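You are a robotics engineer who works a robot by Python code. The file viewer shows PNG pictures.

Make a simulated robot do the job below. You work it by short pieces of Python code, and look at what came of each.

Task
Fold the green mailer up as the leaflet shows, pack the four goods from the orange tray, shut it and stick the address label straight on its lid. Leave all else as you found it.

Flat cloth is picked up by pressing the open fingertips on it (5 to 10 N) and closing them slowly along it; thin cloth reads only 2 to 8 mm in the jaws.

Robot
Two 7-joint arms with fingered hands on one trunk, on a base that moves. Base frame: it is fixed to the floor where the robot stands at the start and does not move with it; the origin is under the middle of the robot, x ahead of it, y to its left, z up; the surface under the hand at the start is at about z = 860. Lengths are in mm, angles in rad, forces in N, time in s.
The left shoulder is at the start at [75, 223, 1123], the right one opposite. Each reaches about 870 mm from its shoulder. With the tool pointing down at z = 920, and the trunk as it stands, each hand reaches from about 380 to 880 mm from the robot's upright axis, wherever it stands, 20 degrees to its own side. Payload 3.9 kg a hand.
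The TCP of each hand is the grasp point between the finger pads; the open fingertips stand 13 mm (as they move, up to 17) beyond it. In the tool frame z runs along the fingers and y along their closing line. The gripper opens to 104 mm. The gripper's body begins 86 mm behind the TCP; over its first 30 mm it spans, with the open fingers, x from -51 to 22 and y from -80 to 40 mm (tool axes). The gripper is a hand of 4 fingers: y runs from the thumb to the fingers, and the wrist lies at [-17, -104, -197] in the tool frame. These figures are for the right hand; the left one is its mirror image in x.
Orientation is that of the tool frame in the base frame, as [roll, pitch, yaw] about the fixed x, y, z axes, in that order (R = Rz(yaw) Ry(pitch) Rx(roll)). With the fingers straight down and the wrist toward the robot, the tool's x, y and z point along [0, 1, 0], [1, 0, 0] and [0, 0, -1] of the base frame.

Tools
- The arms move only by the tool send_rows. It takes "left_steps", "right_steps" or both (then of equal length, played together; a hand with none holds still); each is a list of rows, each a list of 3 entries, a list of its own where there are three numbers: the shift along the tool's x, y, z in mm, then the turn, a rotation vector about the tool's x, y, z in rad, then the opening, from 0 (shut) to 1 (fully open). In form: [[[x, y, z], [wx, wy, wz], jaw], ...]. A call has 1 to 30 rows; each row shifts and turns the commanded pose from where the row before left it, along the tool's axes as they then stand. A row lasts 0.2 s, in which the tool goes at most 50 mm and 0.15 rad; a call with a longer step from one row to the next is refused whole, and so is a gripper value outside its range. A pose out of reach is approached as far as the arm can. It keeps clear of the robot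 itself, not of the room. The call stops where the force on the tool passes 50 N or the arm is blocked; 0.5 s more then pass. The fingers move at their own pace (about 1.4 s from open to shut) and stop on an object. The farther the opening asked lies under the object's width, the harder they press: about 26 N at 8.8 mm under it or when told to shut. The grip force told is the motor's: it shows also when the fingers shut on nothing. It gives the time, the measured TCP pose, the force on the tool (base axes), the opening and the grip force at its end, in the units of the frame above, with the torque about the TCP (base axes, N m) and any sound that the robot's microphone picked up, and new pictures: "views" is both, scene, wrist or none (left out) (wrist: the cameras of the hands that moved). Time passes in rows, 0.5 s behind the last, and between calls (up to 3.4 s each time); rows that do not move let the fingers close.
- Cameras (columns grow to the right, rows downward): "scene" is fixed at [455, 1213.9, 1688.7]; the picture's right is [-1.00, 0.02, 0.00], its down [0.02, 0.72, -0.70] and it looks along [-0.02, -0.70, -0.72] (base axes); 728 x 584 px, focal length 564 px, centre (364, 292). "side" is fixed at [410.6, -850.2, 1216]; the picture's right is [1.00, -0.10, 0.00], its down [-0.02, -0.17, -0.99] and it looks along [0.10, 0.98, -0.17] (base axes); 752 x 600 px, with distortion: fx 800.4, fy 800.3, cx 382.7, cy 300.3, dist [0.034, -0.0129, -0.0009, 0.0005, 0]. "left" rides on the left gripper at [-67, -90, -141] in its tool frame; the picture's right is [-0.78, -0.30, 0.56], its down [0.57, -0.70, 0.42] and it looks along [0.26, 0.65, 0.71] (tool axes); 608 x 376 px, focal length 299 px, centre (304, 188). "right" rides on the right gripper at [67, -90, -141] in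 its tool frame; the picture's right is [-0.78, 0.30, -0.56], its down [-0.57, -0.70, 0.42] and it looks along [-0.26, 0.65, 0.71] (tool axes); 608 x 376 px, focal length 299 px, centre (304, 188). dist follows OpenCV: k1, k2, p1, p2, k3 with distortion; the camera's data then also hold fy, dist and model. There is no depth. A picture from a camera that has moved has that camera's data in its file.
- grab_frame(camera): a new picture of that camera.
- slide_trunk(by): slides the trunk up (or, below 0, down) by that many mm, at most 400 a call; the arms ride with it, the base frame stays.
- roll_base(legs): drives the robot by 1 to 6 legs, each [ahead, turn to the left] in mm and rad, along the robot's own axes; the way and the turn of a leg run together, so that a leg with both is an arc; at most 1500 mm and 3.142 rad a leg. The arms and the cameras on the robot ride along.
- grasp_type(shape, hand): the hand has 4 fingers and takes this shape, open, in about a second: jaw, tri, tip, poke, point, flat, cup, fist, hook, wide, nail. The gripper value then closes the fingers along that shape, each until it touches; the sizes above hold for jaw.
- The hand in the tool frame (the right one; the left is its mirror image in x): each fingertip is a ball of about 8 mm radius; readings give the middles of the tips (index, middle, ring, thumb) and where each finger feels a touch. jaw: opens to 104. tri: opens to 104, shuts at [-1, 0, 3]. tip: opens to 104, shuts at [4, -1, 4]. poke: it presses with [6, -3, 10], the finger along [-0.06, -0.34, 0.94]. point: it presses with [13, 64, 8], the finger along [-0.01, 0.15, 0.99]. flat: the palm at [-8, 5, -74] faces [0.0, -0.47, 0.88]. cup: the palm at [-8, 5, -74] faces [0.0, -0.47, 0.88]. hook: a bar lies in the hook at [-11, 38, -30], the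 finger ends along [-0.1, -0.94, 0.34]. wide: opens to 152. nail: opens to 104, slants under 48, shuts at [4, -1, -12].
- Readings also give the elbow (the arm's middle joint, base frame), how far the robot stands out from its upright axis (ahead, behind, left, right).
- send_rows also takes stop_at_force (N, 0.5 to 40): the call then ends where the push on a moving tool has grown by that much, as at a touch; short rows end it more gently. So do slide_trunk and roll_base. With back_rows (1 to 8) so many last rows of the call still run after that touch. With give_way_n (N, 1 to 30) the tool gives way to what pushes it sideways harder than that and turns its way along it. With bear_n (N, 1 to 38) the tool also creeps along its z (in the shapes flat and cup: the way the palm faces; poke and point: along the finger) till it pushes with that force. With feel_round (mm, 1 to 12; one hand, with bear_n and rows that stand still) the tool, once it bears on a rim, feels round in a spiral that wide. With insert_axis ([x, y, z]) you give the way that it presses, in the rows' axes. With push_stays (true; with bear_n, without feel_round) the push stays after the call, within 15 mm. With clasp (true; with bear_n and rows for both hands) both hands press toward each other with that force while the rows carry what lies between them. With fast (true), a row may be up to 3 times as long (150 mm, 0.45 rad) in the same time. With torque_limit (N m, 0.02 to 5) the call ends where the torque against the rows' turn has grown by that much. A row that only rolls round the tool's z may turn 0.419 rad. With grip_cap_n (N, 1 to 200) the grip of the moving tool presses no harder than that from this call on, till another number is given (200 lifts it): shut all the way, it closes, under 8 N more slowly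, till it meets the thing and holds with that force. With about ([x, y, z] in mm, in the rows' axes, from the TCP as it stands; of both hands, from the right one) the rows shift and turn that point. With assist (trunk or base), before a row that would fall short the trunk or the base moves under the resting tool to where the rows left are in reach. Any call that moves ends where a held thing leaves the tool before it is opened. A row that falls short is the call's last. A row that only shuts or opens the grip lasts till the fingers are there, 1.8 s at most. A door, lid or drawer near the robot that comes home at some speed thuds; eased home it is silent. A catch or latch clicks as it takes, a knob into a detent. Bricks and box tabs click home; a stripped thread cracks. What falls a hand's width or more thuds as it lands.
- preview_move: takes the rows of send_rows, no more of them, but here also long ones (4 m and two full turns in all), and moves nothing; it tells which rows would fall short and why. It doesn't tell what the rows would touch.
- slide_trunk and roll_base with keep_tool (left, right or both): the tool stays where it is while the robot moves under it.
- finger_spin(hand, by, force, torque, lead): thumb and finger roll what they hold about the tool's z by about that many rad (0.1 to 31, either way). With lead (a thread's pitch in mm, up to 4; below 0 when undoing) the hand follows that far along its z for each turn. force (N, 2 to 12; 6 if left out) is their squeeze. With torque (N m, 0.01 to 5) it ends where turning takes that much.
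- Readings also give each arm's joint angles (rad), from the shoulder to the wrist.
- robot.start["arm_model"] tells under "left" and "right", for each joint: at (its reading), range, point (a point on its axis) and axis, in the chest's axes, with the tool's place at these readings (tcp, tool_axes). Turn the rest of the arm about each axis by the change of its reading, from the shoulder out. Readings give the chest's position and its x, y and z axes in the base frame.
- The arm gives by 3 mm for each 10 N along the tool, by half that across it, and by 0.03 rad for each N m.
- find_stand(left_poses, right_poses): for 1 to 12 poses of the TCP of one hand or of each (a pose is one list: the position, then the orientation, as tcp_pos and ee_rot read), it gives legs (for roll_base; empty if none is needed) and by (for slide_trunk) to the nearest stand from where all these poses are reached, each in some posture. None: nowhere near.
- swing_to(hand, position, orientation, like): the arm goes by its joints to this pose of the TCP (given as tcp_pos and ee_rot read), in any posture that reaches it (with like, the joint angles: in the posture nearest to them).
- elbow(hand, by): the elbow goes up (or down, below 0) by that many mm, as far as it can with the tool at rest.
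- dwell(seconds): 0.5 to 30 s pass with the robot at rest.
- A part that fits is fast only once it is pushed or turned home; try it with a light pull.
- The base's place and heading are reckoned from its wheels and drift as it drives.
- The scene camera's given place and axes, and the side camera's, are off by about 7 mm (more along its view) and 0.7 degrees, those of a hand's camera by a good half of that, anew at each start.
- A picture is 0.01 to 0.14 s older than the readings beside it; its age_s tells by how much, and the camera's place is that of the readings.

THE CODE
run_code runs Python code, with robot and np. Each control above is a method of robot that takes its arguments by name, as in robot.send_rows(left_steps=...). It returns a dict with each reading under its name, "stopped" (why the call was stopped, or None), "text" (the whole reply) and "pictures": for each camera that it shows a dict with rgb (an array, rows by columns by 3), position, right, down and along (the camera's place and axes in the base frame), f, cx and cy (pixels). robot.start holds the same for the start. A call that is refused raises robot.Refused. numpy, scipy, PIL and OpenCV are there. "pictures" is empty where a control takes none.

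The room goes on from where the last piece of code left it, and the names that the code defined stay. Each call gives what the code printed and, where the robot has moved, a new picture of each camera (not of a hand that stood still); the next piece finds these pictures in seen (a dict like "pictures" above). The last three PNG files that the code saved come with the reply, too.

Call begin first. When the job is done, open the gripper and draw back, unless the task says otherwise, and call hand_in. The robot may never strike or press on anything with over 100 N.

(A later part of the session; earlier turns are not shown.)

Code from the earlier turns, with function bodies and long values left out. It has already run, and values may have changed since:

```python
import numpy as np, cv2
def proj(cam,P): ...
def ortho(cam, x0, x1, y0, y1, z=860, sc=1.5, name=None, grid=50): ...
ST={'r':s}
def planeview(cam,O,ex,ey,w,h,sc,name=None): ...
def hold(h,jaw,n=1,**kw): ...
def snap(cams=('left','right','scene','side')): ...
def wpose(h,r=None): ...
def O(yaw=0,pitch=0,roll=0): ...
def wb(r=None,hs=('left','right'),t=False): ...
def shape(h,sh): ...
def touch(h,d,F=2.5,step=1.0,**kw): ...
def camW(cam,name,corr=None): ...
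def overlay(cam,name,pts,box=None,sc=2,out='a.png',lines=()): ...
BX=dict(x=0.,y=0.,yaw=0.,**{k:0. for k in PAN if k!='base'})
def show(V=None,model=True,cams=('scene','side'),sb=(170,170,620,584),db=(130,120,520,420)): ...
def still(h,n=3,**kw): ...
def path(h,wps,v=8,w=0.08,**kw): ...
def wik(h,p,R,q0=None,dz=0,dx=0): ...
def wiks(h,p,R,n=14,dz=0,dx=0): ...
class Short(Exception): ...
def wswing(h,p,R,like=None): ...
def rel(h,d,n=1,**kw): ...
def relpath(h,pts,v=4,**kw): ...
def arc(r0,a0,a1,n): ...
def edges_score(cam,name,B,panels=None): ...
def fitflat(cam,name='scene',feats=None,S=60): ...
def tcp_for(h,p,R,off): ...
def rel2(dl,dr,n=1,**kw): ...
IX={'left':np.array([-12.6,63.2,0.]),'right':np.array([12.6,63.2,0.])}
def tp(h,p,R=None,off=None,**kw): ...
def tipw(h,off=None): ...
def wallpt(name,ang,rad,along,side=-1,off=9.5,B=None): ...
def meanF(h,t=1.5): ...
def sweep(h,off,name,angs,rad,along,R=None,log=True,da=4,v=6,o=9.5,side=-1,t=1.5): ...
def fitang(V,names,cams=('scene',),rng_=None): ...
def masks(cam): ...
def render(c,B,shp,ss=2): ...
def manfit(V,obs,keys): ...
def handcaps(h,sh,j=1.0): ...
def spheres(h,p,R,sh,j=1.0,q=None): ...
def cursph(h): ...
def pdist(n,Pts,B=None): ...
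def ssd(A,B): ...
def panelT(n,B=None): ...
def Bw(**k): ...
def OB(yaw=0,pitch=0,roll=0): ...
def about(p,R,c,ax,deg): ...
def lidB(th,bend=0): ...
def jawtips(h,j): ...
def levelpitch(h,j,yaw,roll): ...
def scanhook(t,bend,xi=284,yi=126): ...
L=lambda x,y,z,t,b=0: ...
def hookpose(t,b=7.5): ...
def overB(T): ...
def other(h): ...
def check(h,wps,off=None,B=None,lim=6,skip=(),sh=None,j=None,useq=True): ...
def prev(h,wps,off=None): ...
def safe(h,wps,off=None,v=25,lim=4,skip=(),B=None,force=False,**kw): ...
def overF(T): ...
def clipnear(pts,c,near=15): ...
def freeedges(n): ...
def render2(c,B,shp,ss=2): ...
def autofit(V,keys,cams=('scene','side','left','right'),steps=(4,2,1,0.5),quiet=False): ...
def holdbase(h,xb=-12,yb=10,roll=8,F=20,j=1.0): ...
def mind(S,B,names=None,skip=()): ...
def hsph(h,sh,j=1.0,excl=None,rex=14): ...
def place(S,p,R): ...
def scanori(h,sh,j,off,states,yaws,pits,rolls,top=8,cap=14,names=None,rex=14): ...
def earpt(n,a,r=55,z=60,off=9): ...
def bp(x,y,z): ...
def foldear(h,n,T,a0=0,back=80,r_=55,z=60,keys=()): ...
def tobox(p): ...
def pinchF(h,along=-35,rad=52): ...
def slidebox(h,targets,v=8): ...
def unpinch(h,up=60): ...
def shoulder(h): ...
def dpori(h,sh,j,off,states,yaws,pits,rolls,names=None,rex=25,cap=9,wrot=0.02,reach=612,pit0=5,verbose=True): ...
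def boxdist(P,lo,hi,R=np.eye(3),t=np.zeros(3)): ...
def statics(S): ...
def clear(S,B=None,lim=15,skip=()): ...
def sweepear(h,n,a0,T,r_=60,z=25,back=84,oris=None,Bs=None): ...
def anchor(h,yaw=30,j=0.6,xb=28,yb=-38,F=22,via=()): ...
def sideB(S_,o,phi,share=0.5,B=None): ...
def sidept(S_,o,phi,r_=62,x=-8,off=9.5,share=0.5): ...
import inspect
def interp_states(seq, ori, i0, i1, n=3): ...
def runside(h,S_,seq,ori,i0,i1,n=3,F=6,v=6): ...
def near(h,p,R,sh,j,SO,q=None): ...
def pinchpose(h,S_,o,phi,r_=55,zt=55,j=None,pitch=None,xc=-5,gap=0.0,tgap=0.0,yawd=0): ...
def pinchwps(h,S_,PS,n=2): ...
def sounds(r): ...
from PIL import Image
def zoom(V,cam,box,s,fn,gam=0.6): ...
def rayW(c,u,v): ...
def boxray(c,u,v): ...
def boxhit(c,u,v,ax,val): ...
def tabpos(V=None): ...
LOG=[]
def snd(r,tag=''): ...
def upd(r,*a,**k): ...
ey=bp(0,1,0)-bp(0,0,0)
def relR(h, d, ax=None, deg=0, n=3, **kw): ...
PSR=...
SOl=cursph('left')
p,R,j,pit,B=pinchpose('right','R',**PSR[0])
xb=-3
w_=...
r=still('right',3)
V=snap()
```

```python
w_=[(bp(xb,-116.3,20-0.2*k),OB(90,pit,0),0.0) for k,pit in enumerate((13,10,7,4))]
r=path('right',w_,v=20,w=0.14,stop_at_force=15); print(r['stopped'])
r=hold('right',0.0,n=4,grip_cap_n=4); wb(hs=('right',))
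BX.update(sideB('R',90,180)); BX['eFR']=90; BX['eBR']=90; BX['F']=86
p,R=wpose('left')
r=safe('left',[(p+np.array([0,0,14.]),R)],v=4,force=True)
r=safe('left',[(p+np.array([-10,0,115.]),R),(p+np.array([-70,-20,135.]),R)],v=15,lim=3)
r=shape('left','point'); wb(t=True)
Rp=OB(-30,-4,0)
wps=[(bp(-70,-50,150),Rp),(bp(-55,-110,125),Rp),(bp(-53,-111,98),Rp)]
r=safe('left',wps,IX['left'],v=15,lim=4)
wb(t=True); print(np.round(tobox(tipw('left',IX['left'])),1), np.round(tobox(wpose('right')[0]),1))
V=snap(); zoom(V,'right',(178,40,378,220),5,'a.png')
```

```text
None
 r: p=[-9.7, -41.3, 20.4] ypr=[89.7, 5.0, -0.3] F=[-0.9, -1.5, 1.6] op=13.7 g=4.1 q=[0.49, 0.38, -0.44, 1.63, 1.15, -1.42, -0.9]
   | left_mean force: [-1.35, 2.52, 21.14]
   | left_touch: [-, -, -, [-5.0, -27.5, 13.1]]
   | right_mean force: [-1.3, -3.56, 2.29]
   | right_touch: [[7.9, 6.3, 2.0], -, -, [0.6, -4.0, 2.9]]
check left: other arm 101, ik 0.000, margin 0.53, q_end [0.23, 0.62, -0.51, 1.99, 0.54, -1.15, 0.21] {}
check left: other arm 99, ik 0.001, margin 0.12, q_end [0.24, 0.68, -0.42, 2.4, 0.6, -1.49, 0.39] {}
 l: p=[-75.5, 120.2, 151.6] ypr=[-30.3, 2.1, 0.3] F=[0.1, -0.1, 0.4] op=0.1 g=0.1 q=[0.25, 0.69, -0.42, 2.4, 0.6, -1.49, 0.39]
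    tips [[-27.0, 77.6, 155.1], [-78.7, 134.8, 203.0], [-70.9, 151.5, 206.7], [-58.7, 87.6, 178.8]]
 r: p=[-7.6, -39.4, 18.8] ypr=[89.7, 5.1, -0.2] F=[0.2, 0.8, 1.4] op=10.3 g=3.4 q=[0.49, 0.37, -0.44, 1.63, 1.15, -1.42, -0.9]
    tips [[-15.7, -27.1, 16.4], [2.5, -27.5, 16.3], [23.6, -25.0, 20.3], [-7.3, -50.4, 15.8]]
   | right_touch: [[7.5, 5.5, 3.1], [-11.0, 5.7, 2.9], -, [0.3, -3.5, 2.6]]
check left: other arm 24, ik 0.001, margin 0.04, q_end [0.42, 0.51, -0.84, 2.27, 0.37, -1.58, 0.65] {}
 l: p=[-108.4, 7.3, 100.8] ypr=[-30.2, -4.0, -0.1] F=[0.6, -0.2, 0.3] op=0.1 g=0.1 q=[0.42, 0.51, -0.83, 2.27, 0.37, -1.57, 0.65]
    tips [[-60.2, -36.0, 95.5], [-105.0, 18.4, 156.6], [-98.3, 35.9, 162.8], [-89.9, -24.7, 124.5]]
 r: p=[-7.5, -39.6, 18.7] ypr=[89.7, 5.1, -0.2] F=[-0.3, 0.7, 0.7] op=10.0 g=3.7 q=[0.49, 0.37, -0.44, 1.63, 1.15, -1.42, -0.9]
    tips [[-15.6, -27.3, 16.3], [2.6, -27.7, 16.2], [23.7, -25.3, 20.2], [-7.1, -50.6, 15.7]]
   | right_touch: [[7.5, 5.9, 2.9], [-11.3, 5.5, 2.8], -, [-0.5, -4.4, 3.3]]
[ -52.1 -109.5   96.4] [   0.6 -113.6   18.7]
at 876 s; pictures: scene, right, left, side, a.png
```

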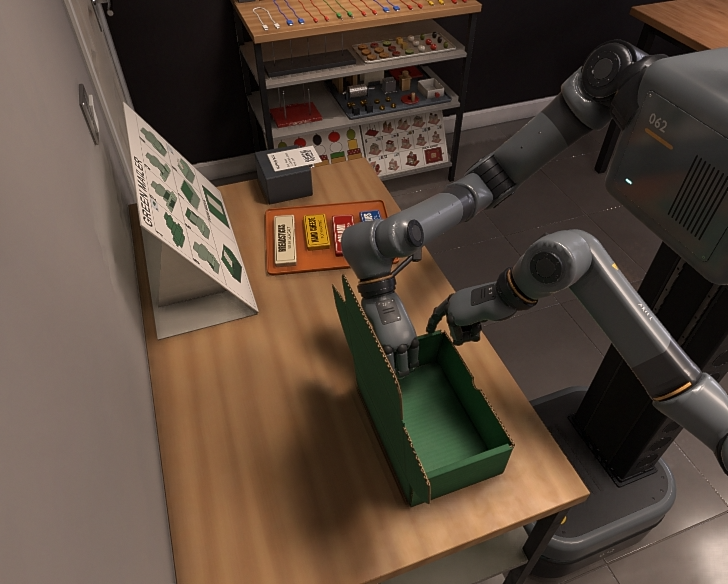

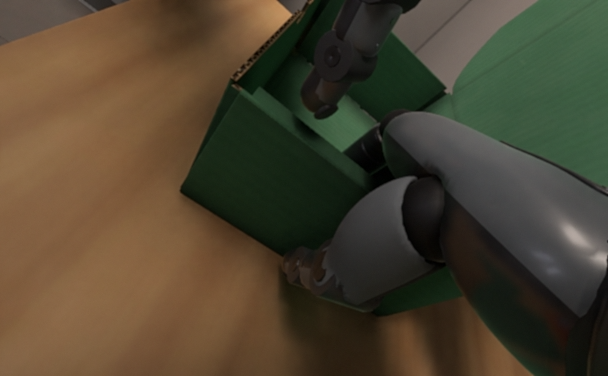

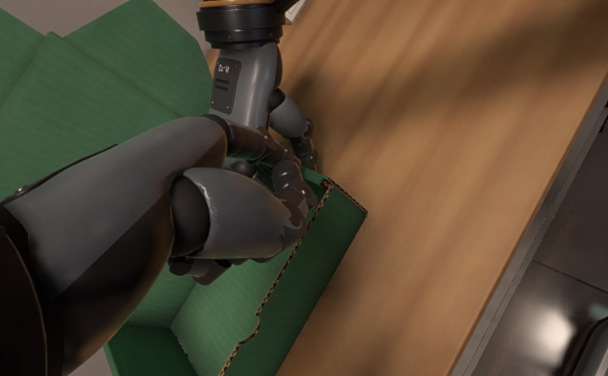

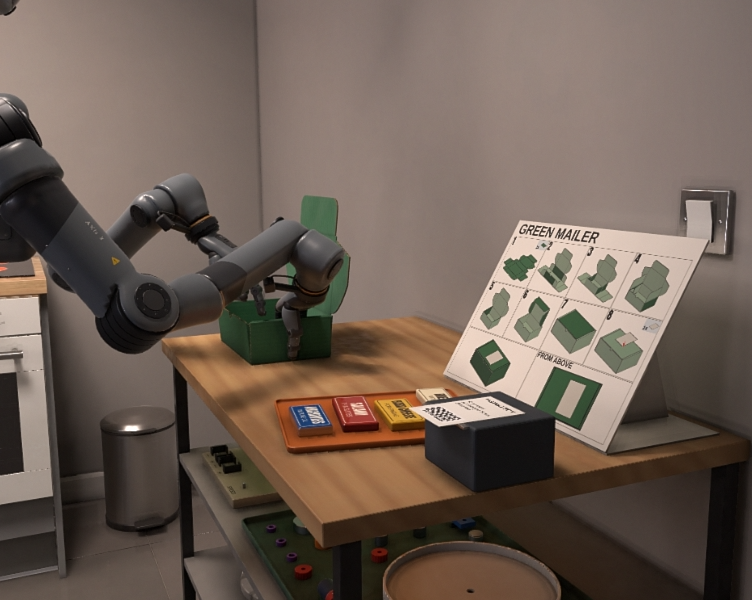

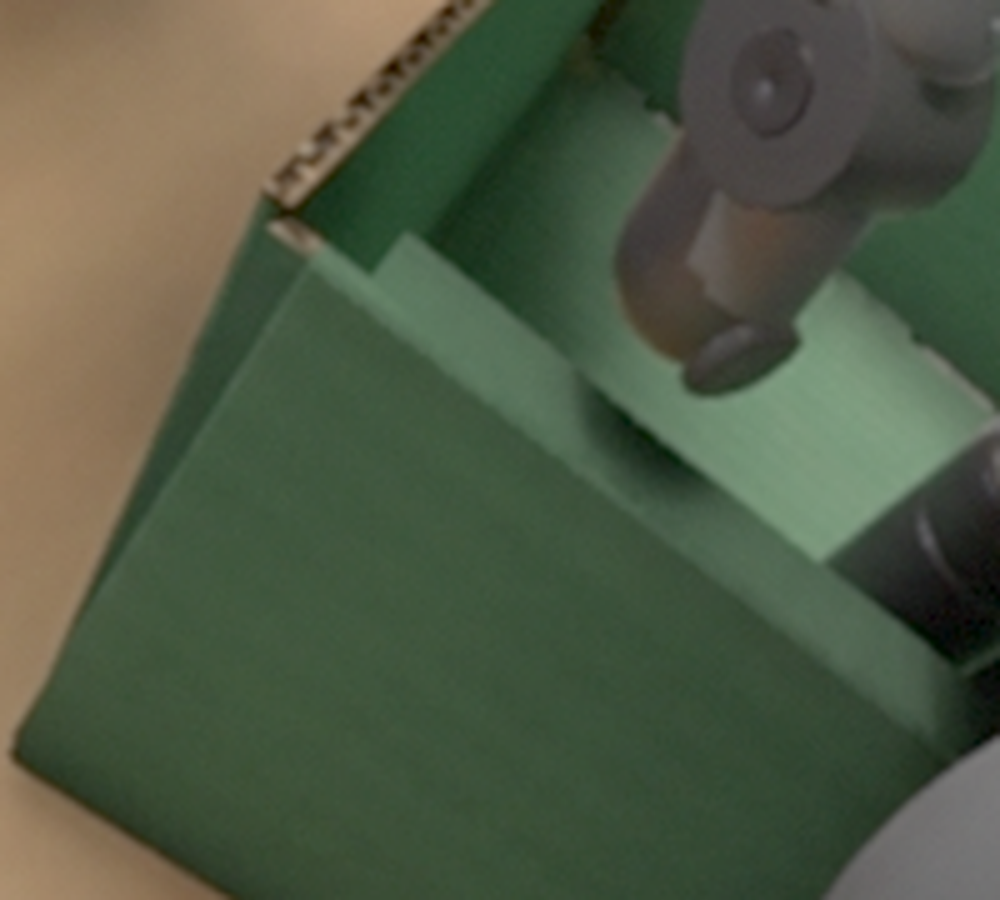

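```python
r=rel('left',ey*1.0,n=1)
r=touch('left',[0,0,-12],F=2.5,step=0.7); r=still('left',3)
print(np.round(meanF('left'),1),np.round(tobox(tipw('left',IX['left'])),1), ST['r'].get('left_touch'))
n0=len(LOG)
for k in range(7):
    r=rel('left',[0,0,-2.2],n=3); r=still('left',3)
    F=meanF('left')
    print(np.round(F,1),np.round(tobox(tipw('left',IX['left'])),1), ST['r']['right_opening'], ST['r'].get('left_touch'))
    if sum(' '.join(l[1]).count('click') for l in LOG[n0:])>=2 or F[2]>20: break
V=snap(); zoom(V,'right',(178,40,378,220),5,'a.png')
```

```text
## NOTE {'heard': 'click, click'}
   ## SOUND ['heard: click, click']
[-0.1 -0.1  1.2] [ -52.8 -110.5   87.4] [[-13.5, 64.3, 5.2], None, None, None]
[-0.2  0.4  4.3] [ -53.1 -110.5   87.1] 10.0 [[-12.5, 66.4, 5.8], None, None, None]
[-0.4  1.   5.8] [ -52.1 -110.    88. ] 9.9 [[-10.8, 67.8, 6.7], None, None, None]
[-1.3  0.4  8.3] [ -52.  -108.2   87.6] 9.9 [[-12.2, 66.9, 6.1], None, None, None]
[-1.   0.9 11.3] [ -53.1 -109.1   88.8] 7.0 [[-11.0, 67.4, 4.8], None, None, None]
[-1.5  1.8 13.4] [ -52.8 -109.4   89.1] 7.0 [[-11.3, 68.0, 6.4], None, None, None]
[-1.8  1.7 15.7] [ -52.9 -110.3   87.6] 6.9 [[-11.5, 67.4, 6.0], None, None, None]
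[-1.   1.5 17.7] [ -53.2 -110.6   87.3] 7.0 [[-9.2, 68.1, 6.1], None, None, None]
at 905 s; pictures: scene, right, left, side, a.png
```

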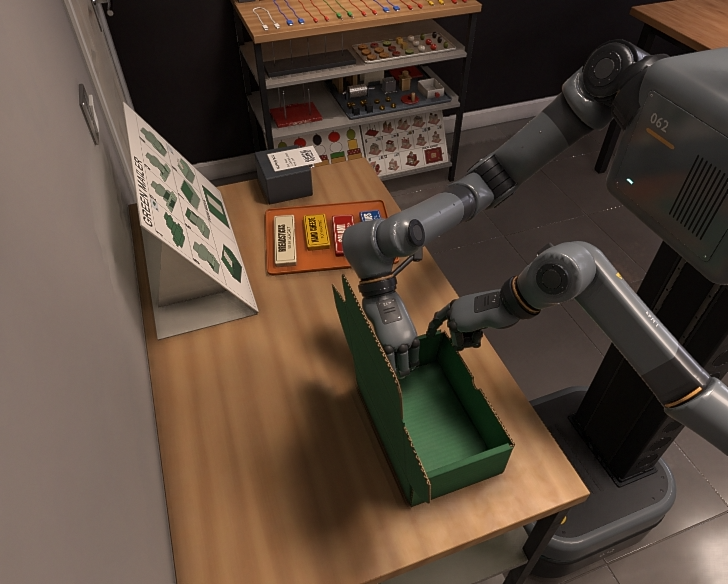

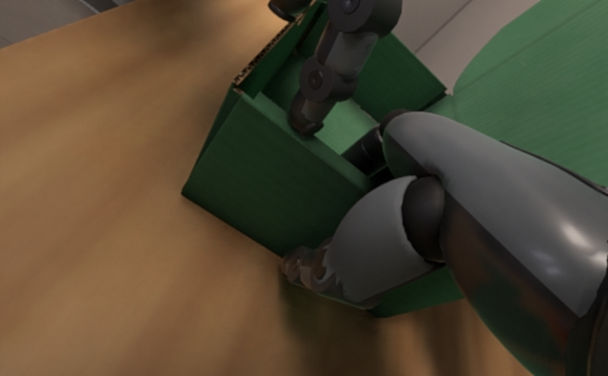

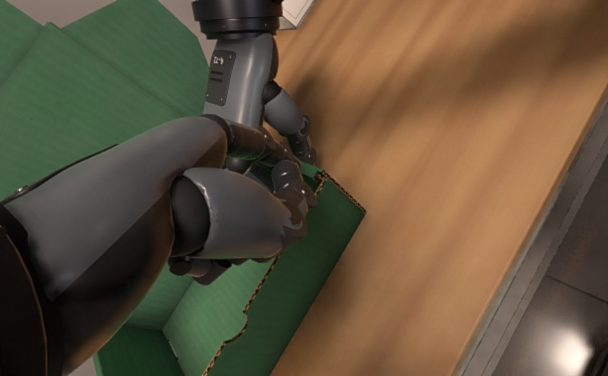

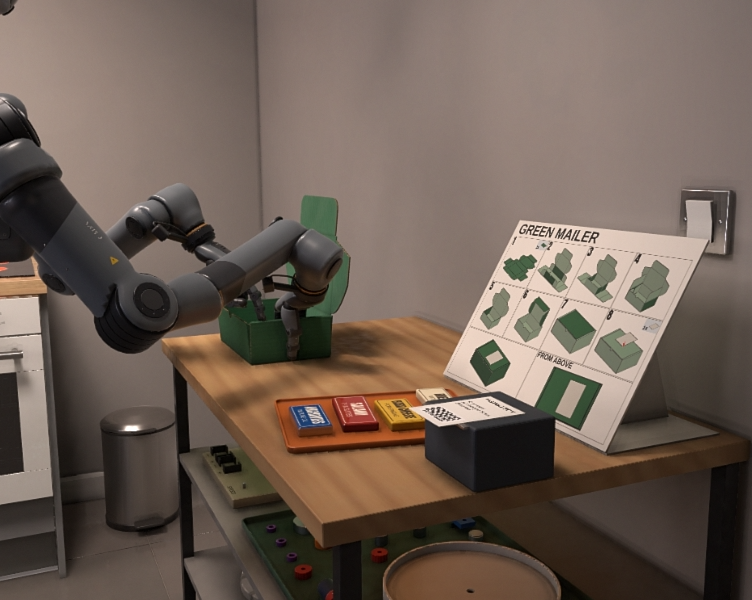

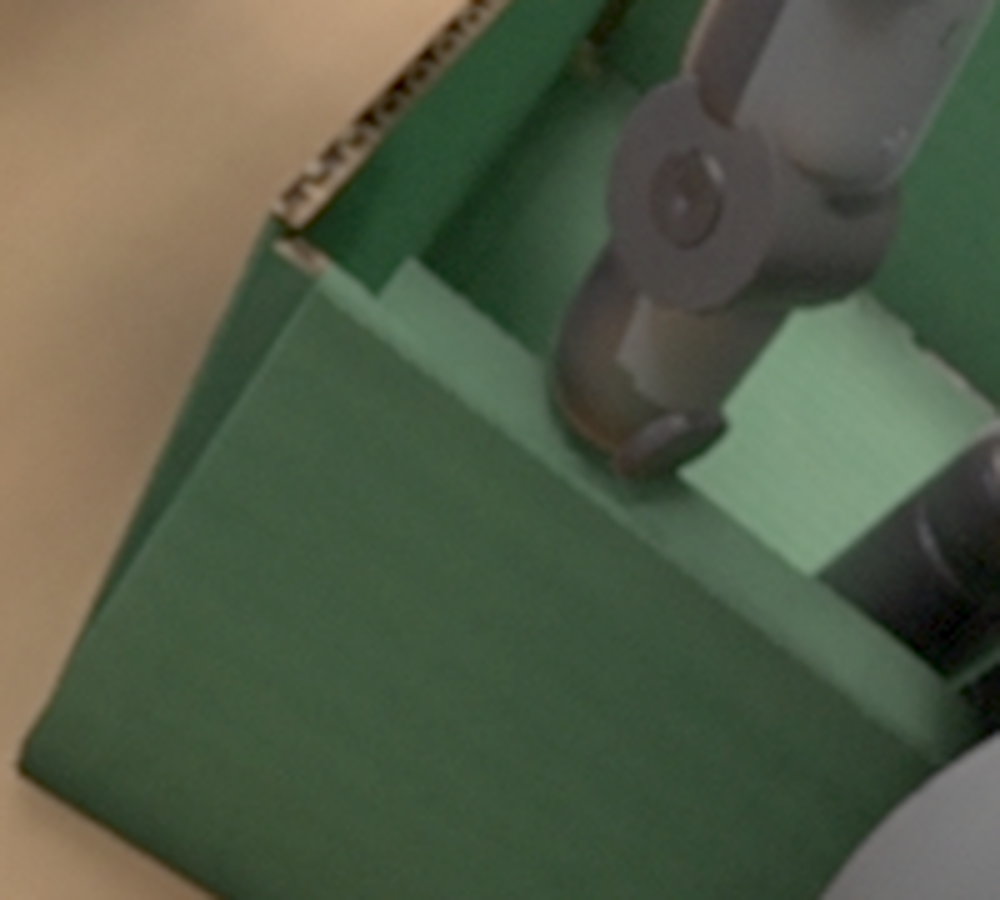

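```python
r=rel('left',[0,0,34],n=5)
r=safe('left',[(bp(-70,40,170),OB(-30,0,0)),(bp(-50,150,190),OB(-30,0,0))],IX['left'],v=20,lim=2)
r=hold('right',0.28,n=3,grip_cap_n=200); r=still('right',2); wb(hs=('right',),t=True)
p,R=wpose('right')
r=path('right',[(p+np.array([0,0,50.]),R,0.3),(p+np.array([0,0,115.]),R,0.3)],v=12,stop_at_force=5); print(r['stopped'])
r=safe('right',[(np.array([-60,-160,170.]),OB(60,0,0),1.0)],v=20)
wb()
V=snap()
autofit(V,['x','y','yaw','F','B','lid'],steps=(2,1,0.5))
show(V,cams=('scene','side','hands'))
```

```text
check left: other arm 24, ik 0.007, margin 0.03, q_end [0.17, 0.26, 0.21, 2.42, 0.67, -1.98, -0.2] {}
 r: p=[-10.4, -39.1, 20.6] ypr=[89.7, 5.1, -0.2] F=[1.0, 0.5, 0.1] op=28.8 g=0.1 q=[0.49, 0.38, -0.44, 1.64, 1.15, -1.43, -0.9]
    tips [[-18.7, -16.9, 18.4], [1.6, -16.4, 19.0], [21.0, -16.4, 23.0], [-10.6, -61.9, 15.7]]
   | left_mean force: [-0.22, -0.17, 0.52]
   | right_mean force: [0.16, -0.07, -0.5]
None
check right: other arm 217, ik 0.001, margin 0.28, q_end [0.31, 0.59, -0.12, 2.23, 1.07, -1.67, -0.24] {}
 l: p=[-105.8, 267.2, 190.2] ypr=[-30.4, -0.1, 0.0] F=[0.5, -0.1, 0.0] op=0.2 g=0.1 q=[0.1, 0.49, 0.18, 2.44, 0.85, -1.82, -0.05]
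 r: p=[-59.3, -161.3, 171.8] ypr=[59.5, 0.1, -0.2] F=[0.3, -0.2, 0.2] op=93.5 g=0.0 q=[0.31, 0.59, -0.12, 2.24, 1.07, -1.67, -0.24]
{'x': -6.5, 'y': 75.5, 'yaw': 0.2, 'F': 87.0, 'B': 87.0, 'lid': -3.5} -42818
at 920 s; pictures: scene, right, left, side, a.png, b.png, c.png
```

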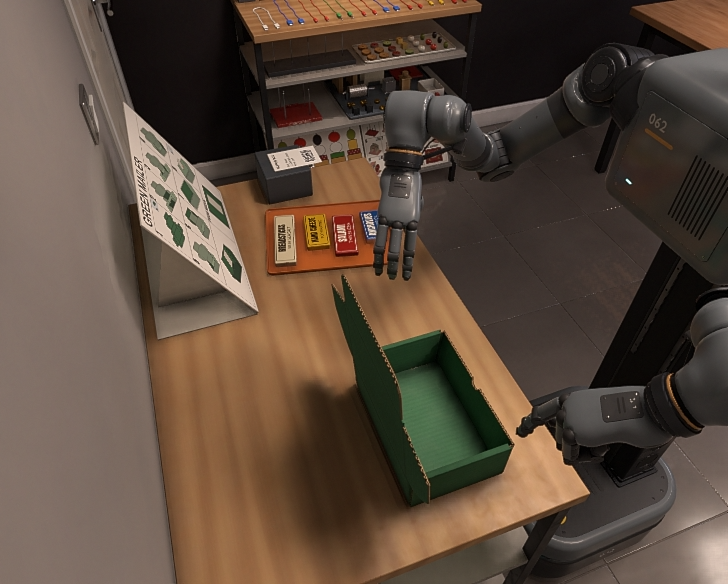

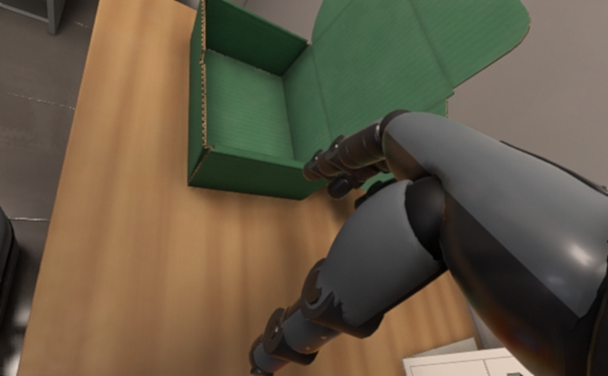

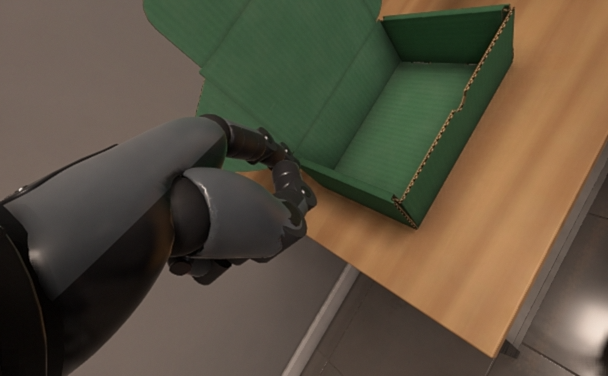

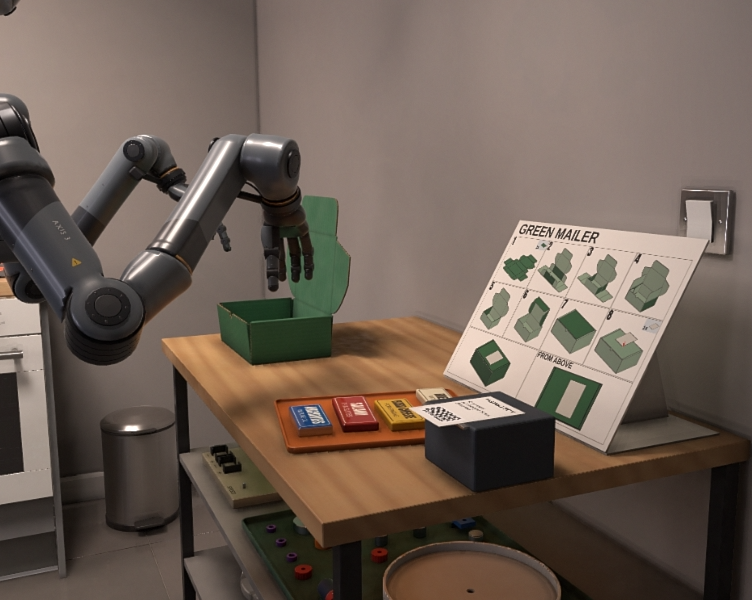

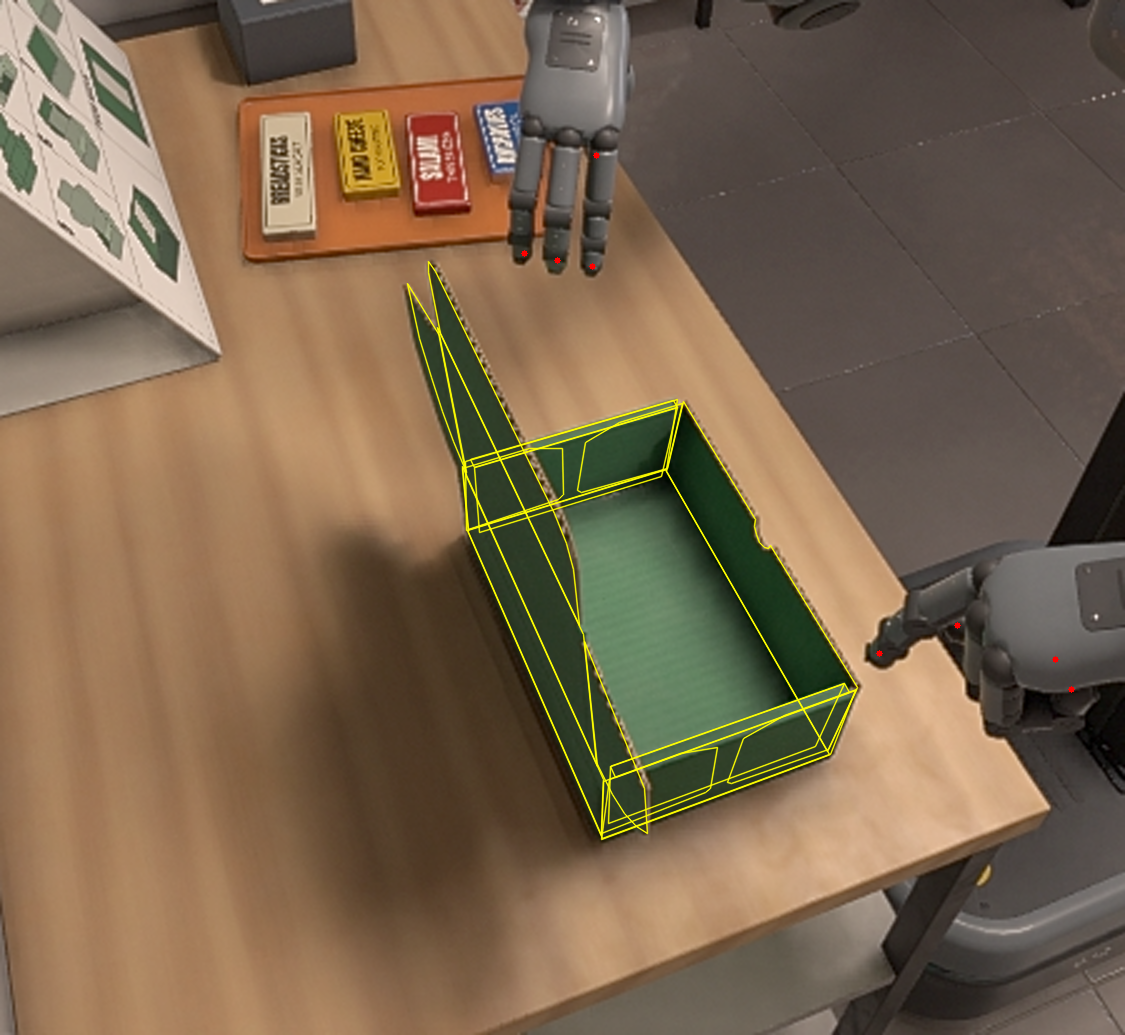

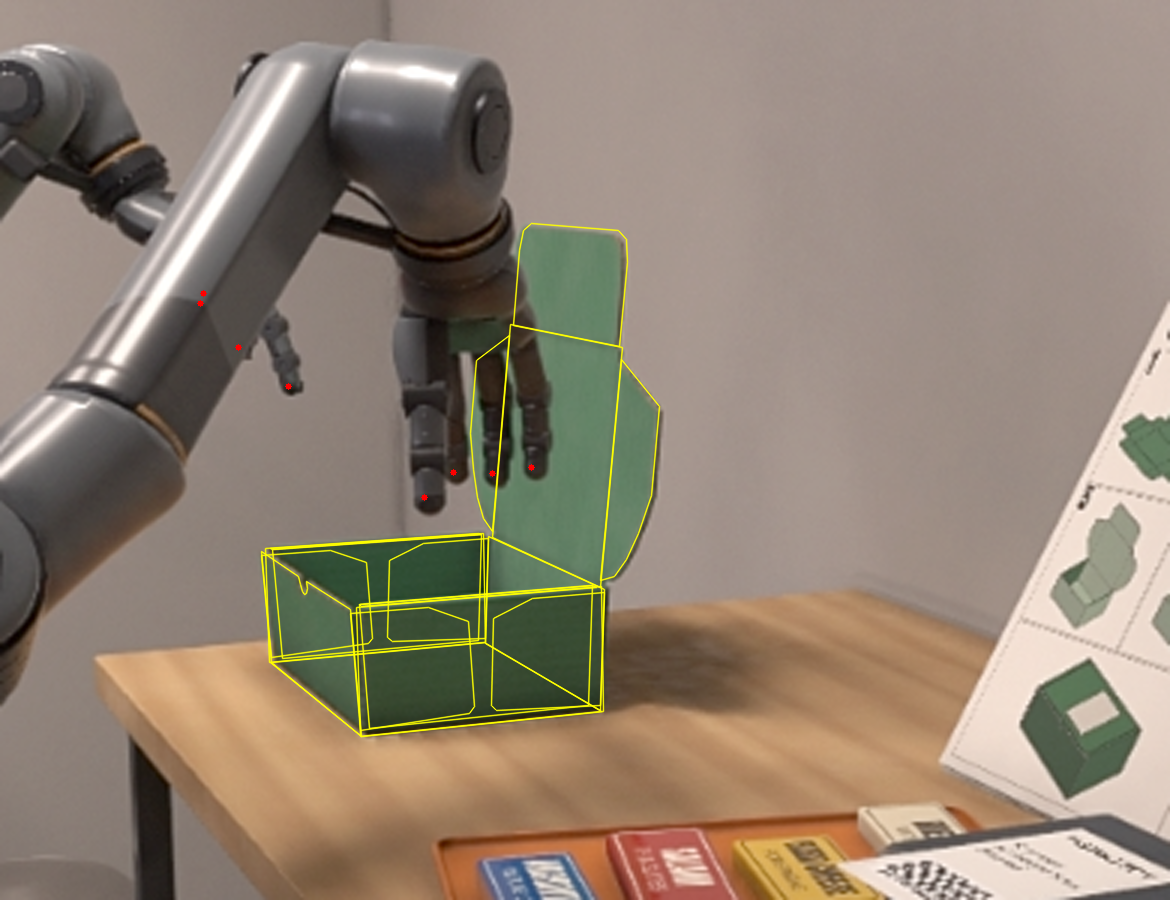

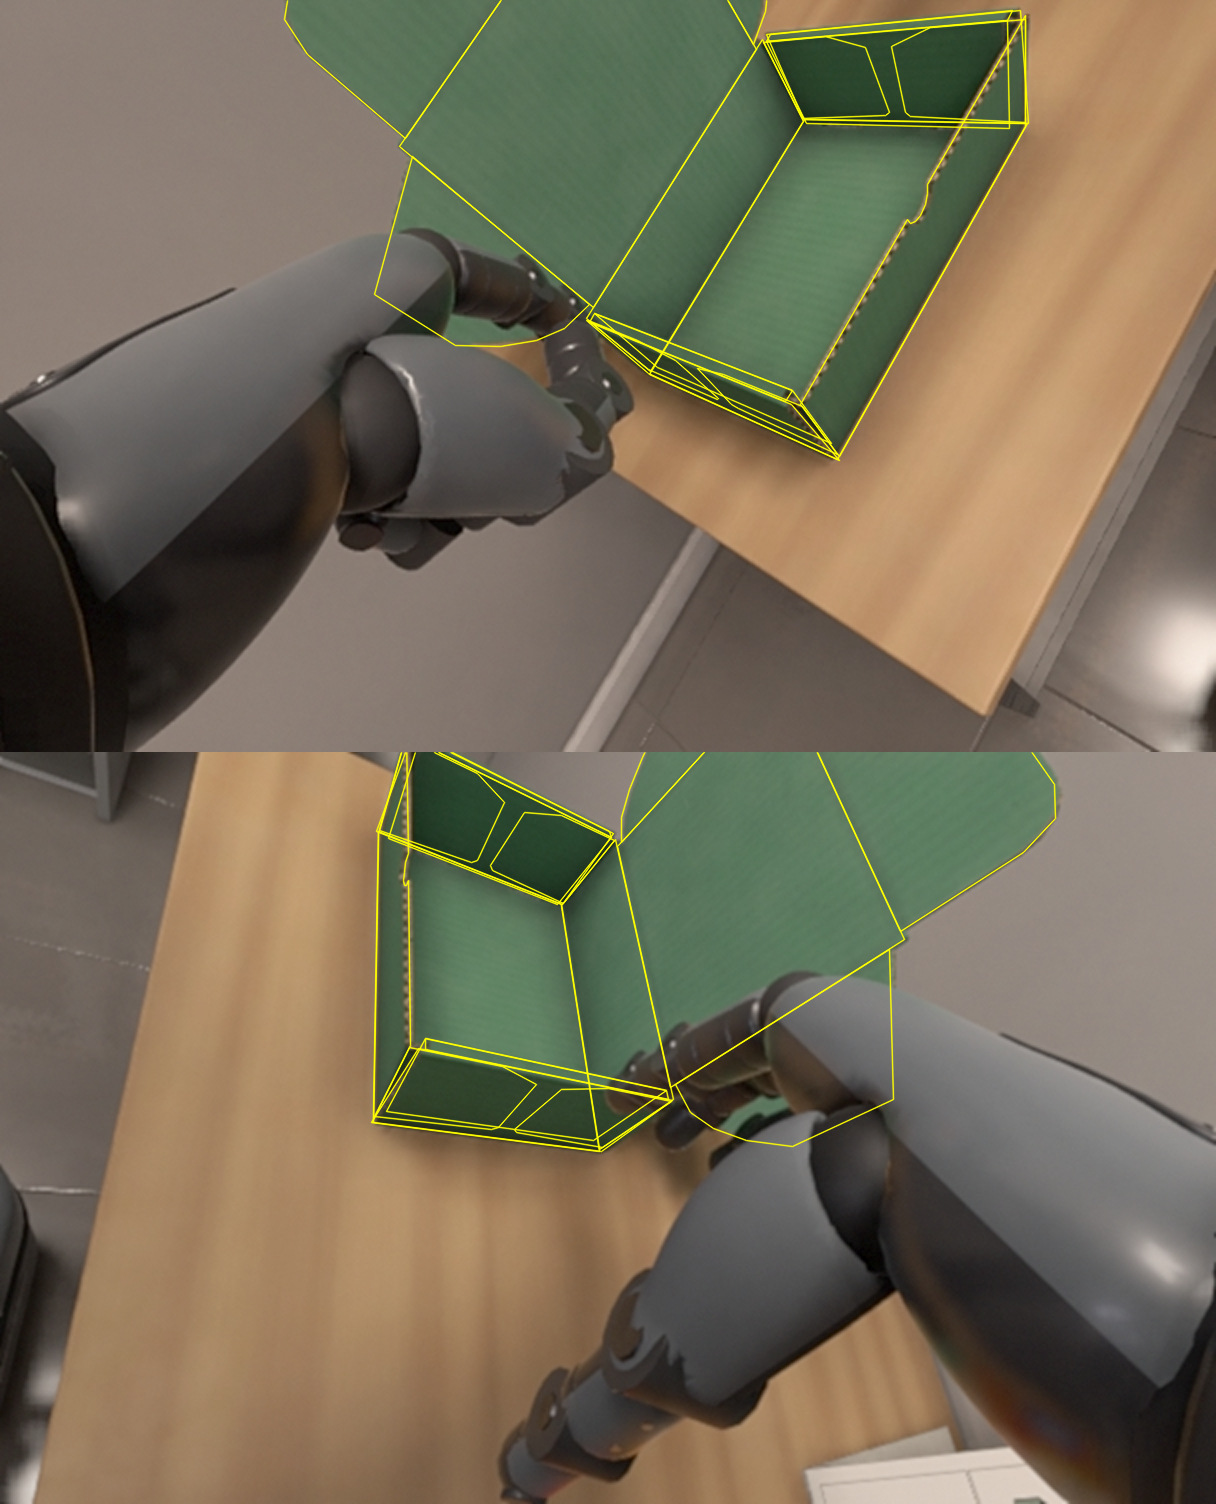

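```python
PIC={}
def lookR(name,p,R,h='right',v=30):
    r=safe(h,[(np.array(p,float),R)],v=v,lim=15); still(h,2)
    V=snap(); PIC[name]=V; wb(hs=(h,)); return V
V=lookR('t1',[-20,-400,190],O(0,-10,0))
Image.fromarray(V['right']['rgb']).resize((1216,752),Image.LANCZOS).save('a.png')
V=lookR('t2',[60,-480,190],O(20,-20,0))
Image.fromarray(V['right']['rgb']).resize((1216,752),Image.LANCZOS).save('b.png')
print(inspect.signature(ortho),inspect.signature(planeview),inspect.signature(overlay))
```

```text
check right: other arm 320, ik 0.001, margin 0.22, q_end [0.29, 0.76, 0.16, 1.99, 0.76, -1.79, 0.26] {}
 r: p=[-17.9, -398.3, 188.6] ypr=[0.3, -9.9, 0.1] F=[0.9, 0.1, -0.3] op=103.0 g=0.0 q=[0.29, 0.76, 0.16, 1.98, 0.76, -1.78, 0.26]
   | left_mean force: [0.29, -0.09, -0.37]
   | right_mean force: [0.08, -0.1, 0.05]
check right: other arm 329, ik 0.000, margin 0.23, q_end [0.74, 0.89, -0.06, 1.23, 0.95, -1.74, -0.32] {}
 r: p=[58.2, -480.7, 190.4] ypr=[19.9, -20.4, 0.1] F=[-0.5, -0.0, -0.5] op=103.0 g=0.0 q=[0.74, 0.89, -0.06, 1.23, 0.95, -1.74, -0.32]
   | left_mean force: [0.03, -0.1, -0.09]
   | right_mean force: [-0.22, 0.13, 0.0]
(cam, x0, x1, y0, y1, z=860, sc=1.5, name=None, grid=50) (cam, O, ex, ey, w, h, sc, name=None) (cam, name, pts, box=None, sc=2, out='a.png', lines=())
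at 926 s; pictures: scene, right, side, a.png, b.png
```

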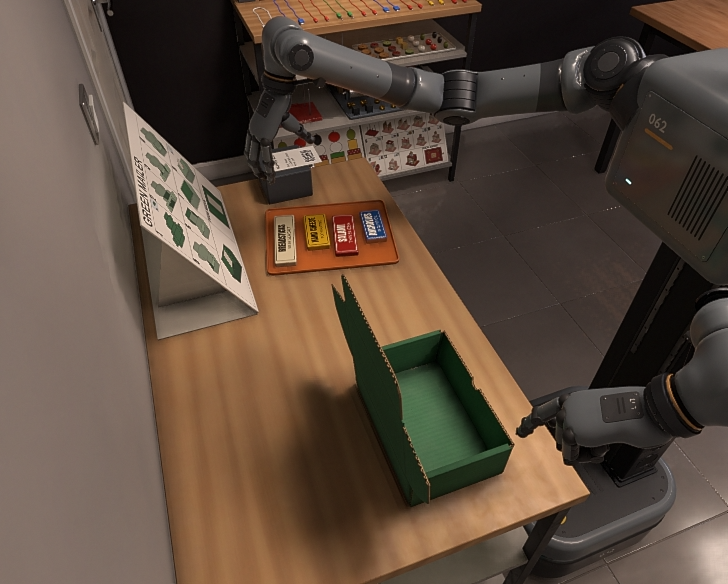

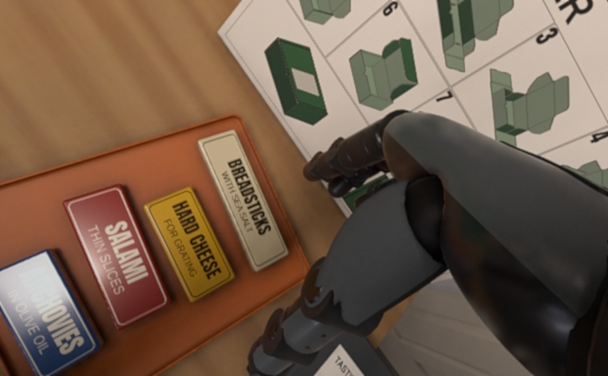

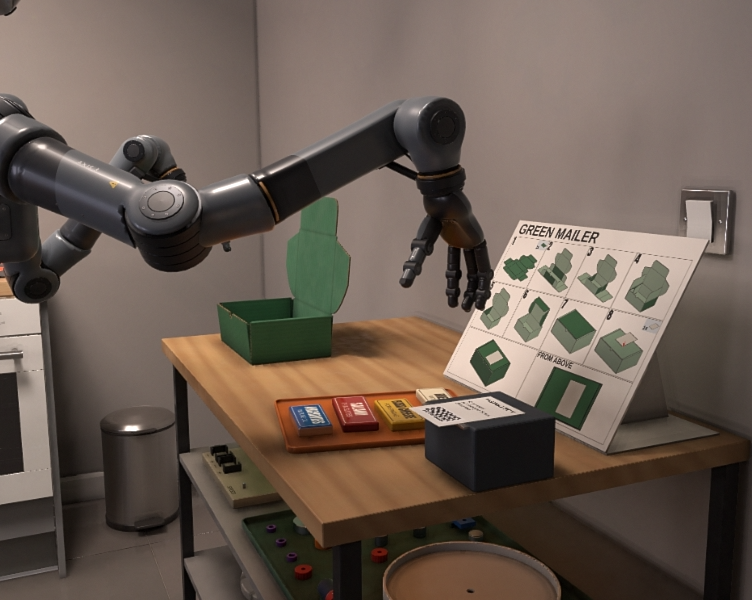

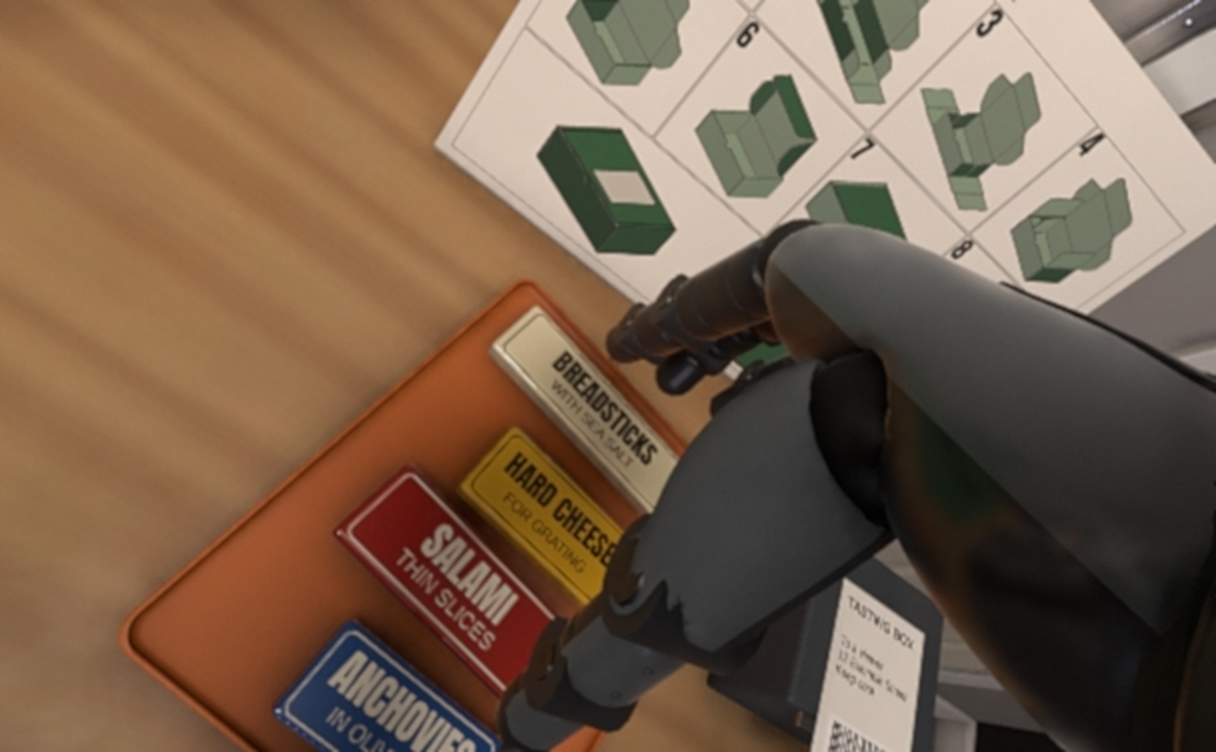

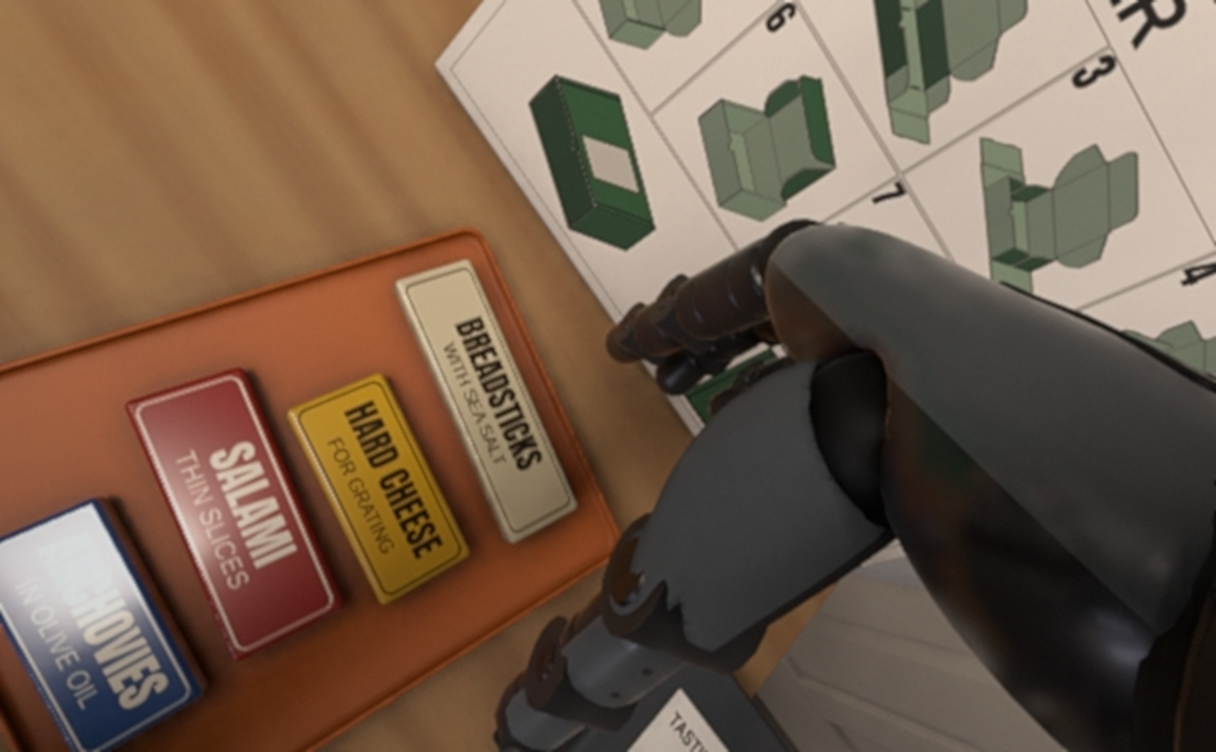

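```python
from scipy.optimize import least_squares
c1=camW(PIC['t1']['right'],'right'); c2=camW(PIC['t2']['right'],'right'); csn=camW(PIC['t2']['scene'],'scene'); csd=camW(PIC['t2']['side'],'side')
# corner ids: (sx,sy): sx=+1 far(X+), sy=+1 left(Y+)
def h2(u,v): return ((u+0.5)/2-0.5,(v+0.5)/2-0.5)
def sc(u,v): return (170+(u+0.5)/2.5-0.5,170+(v+0.5)/2.5-0.5)
OBS={'bread':[(c2,(-1,1),h2(396,281)),(c2,(1,1),h2(469,260)),(c2,(1,-1),h2(577,507)),(c2,(-1,-1),h2(510,543)),(c1,(-1,1),h2(489,349)),(c1,(1,1),h2(538,306)),
   (csn,(1,-1),sc(261,114)),(csn,(-1,-1),sc(310,112)),(csn,(-1,1),sc(314,232)),(csn,(1,1),sc(262,235))],
 'cheese':[(c2,(-1,1),h2(289,412)),(c2,(1,1),h2(383,374)),(c2,(1,-1),h2(469,556)),(c2,(-1,-1),h2(383,604)),(c1,(-1,1),h2(458,487)),(c1,(1,1),h2(515,428)),
   (csn,(1,-1),sc(336,112)),(csn,(-1,-1),sc(386,111)),(csn,(-1,1),sc(398,190)),(csn,(1,1),sc(344,193))],
 'salami':[(c2,(-1,1),h2(126,403)),(c2,(1,1),h2(241,369)),(c2,(1,-1),h2(340,608)),(c2,(-1,-1),h2(235,660)),(c1,(-1,1),h2(333,530)),(c1,(1,1),h2(409,468)),(c1,(-1,-1),h2(502,695)),
   (csn,(1,-1),sc(406,116)),(csn,(-1,-1),sc(457,113)),(csn,(-1,1),sc(470,205)),(csn,(1,1),sc(415,208))],
 'anch':[(c2,(1,1),h2(93,499)),(c2,(1,-1),h2(203,695)),(c1,(-1,1),h2(274,711)),(c1,(1,1),h2(355,621)),(c1,(1,-1),h2(500,742)),
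   (csn,(1,-1),sc(474,104)),(csn,(-1,-1),sc(523,101)),(csn,(-1,1),sc(541,170)),(csn,(1,1),sc(490,174))]}
def gcorner(g,s,z=None):
    x,y,yaw,Wd,Ln,h=g; c_,s_=np.cos(np.radians(yaw)),np.sin(np.radians(yaw))
    a,b=s[0]*Wd/2,s[1]*Ln/2
    return np.array([x+c_*a-s_*b,y+s_*a+c_*b,h if z is None else z])
def pr(c,P): return np.array(proj(c,np.array(P))).reshape(-1)[:2]
G={}
for nm,ob in OBS.items():
    x0={'bread':140,'cheese':60,'salami':0,'anch':-75}[nm]
    s=least_squares(lambda g:np.concatenate([pr(c,gcorner(g,sg))-np.array(uv) for c,sg,uv in ob]),[x0,-430,0,55,120,25])
    G[nm]=s.x; print(nm,np.round(s.x,1),'rms',round(np.sqrt(np.mean(s.fun**2)),2))
def gl(g,z0=3):
    cs=[(1,1),(1,-1),(-1,-1),(-1,1)]
    L_=[]
    for a,b in zip(cs,cs[1:]+cs[:1]):
        L_+= [(gcorner(g,a),gcorner(g,b)),(gcorner(g,a,z0),gcorner(g,b,z0)),(gcorner(g,a),gcorner(g,a,z0))]
    return L_
from PIL import ImageDraw
def drawl(cam,name,lines,box,s,fn,pts=()):
    c=camW(cam,name); x0,y0,x1,y1=box
    im=Image.fromarray(cam['rgb'][y0:y1,x0:x1]).resize((int((x1-x0)*s),int((y1-y0)*s)),Image.LANCZOS); d=ImageDraw.Draw(im)
    f=lambda P:tuple((pr(c,P)-np.array([x0,y0])+0.5)*s-0.5)
    for a,b in lines: d.line([f(a),f(b)],fill=(0,255,255),width=1)
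    for P in pts:
        u,v=f(P); d.ellipse([u-3,v-3,u+3,v+3],fill=(255,0,0))
    if fn: im.save(fn)
    return im
LL=sum([gl(g) for g in G.values()],[])
drawl(PIC['t2']['side'],'side',LL,(265,365,485,465),5,'a.png')
drawl(PIC['t2']['right'],'right',LL,(0,90,330,376),3,'b.png')
drawl(PIC['t2']['scene'],'scene',LL,(255,190,410,285),7,'c.png')
```

```text
bread [  94.7 -448.   -13.4   45.3  160.2   15.3] rms 0.82
cheese [  20.5 -451.5  -11.8   48.6  109.8   14.8] rms 0.71
salami [ -36.1 -417.7  -14.8   47.5  126.8   14.4] rms 1.49
anch [-105.2 -424.4  -10.4   44.7   98.2   18.6] rms 0.85
at 926 s; pictures: a.png, b.png, c.png
```

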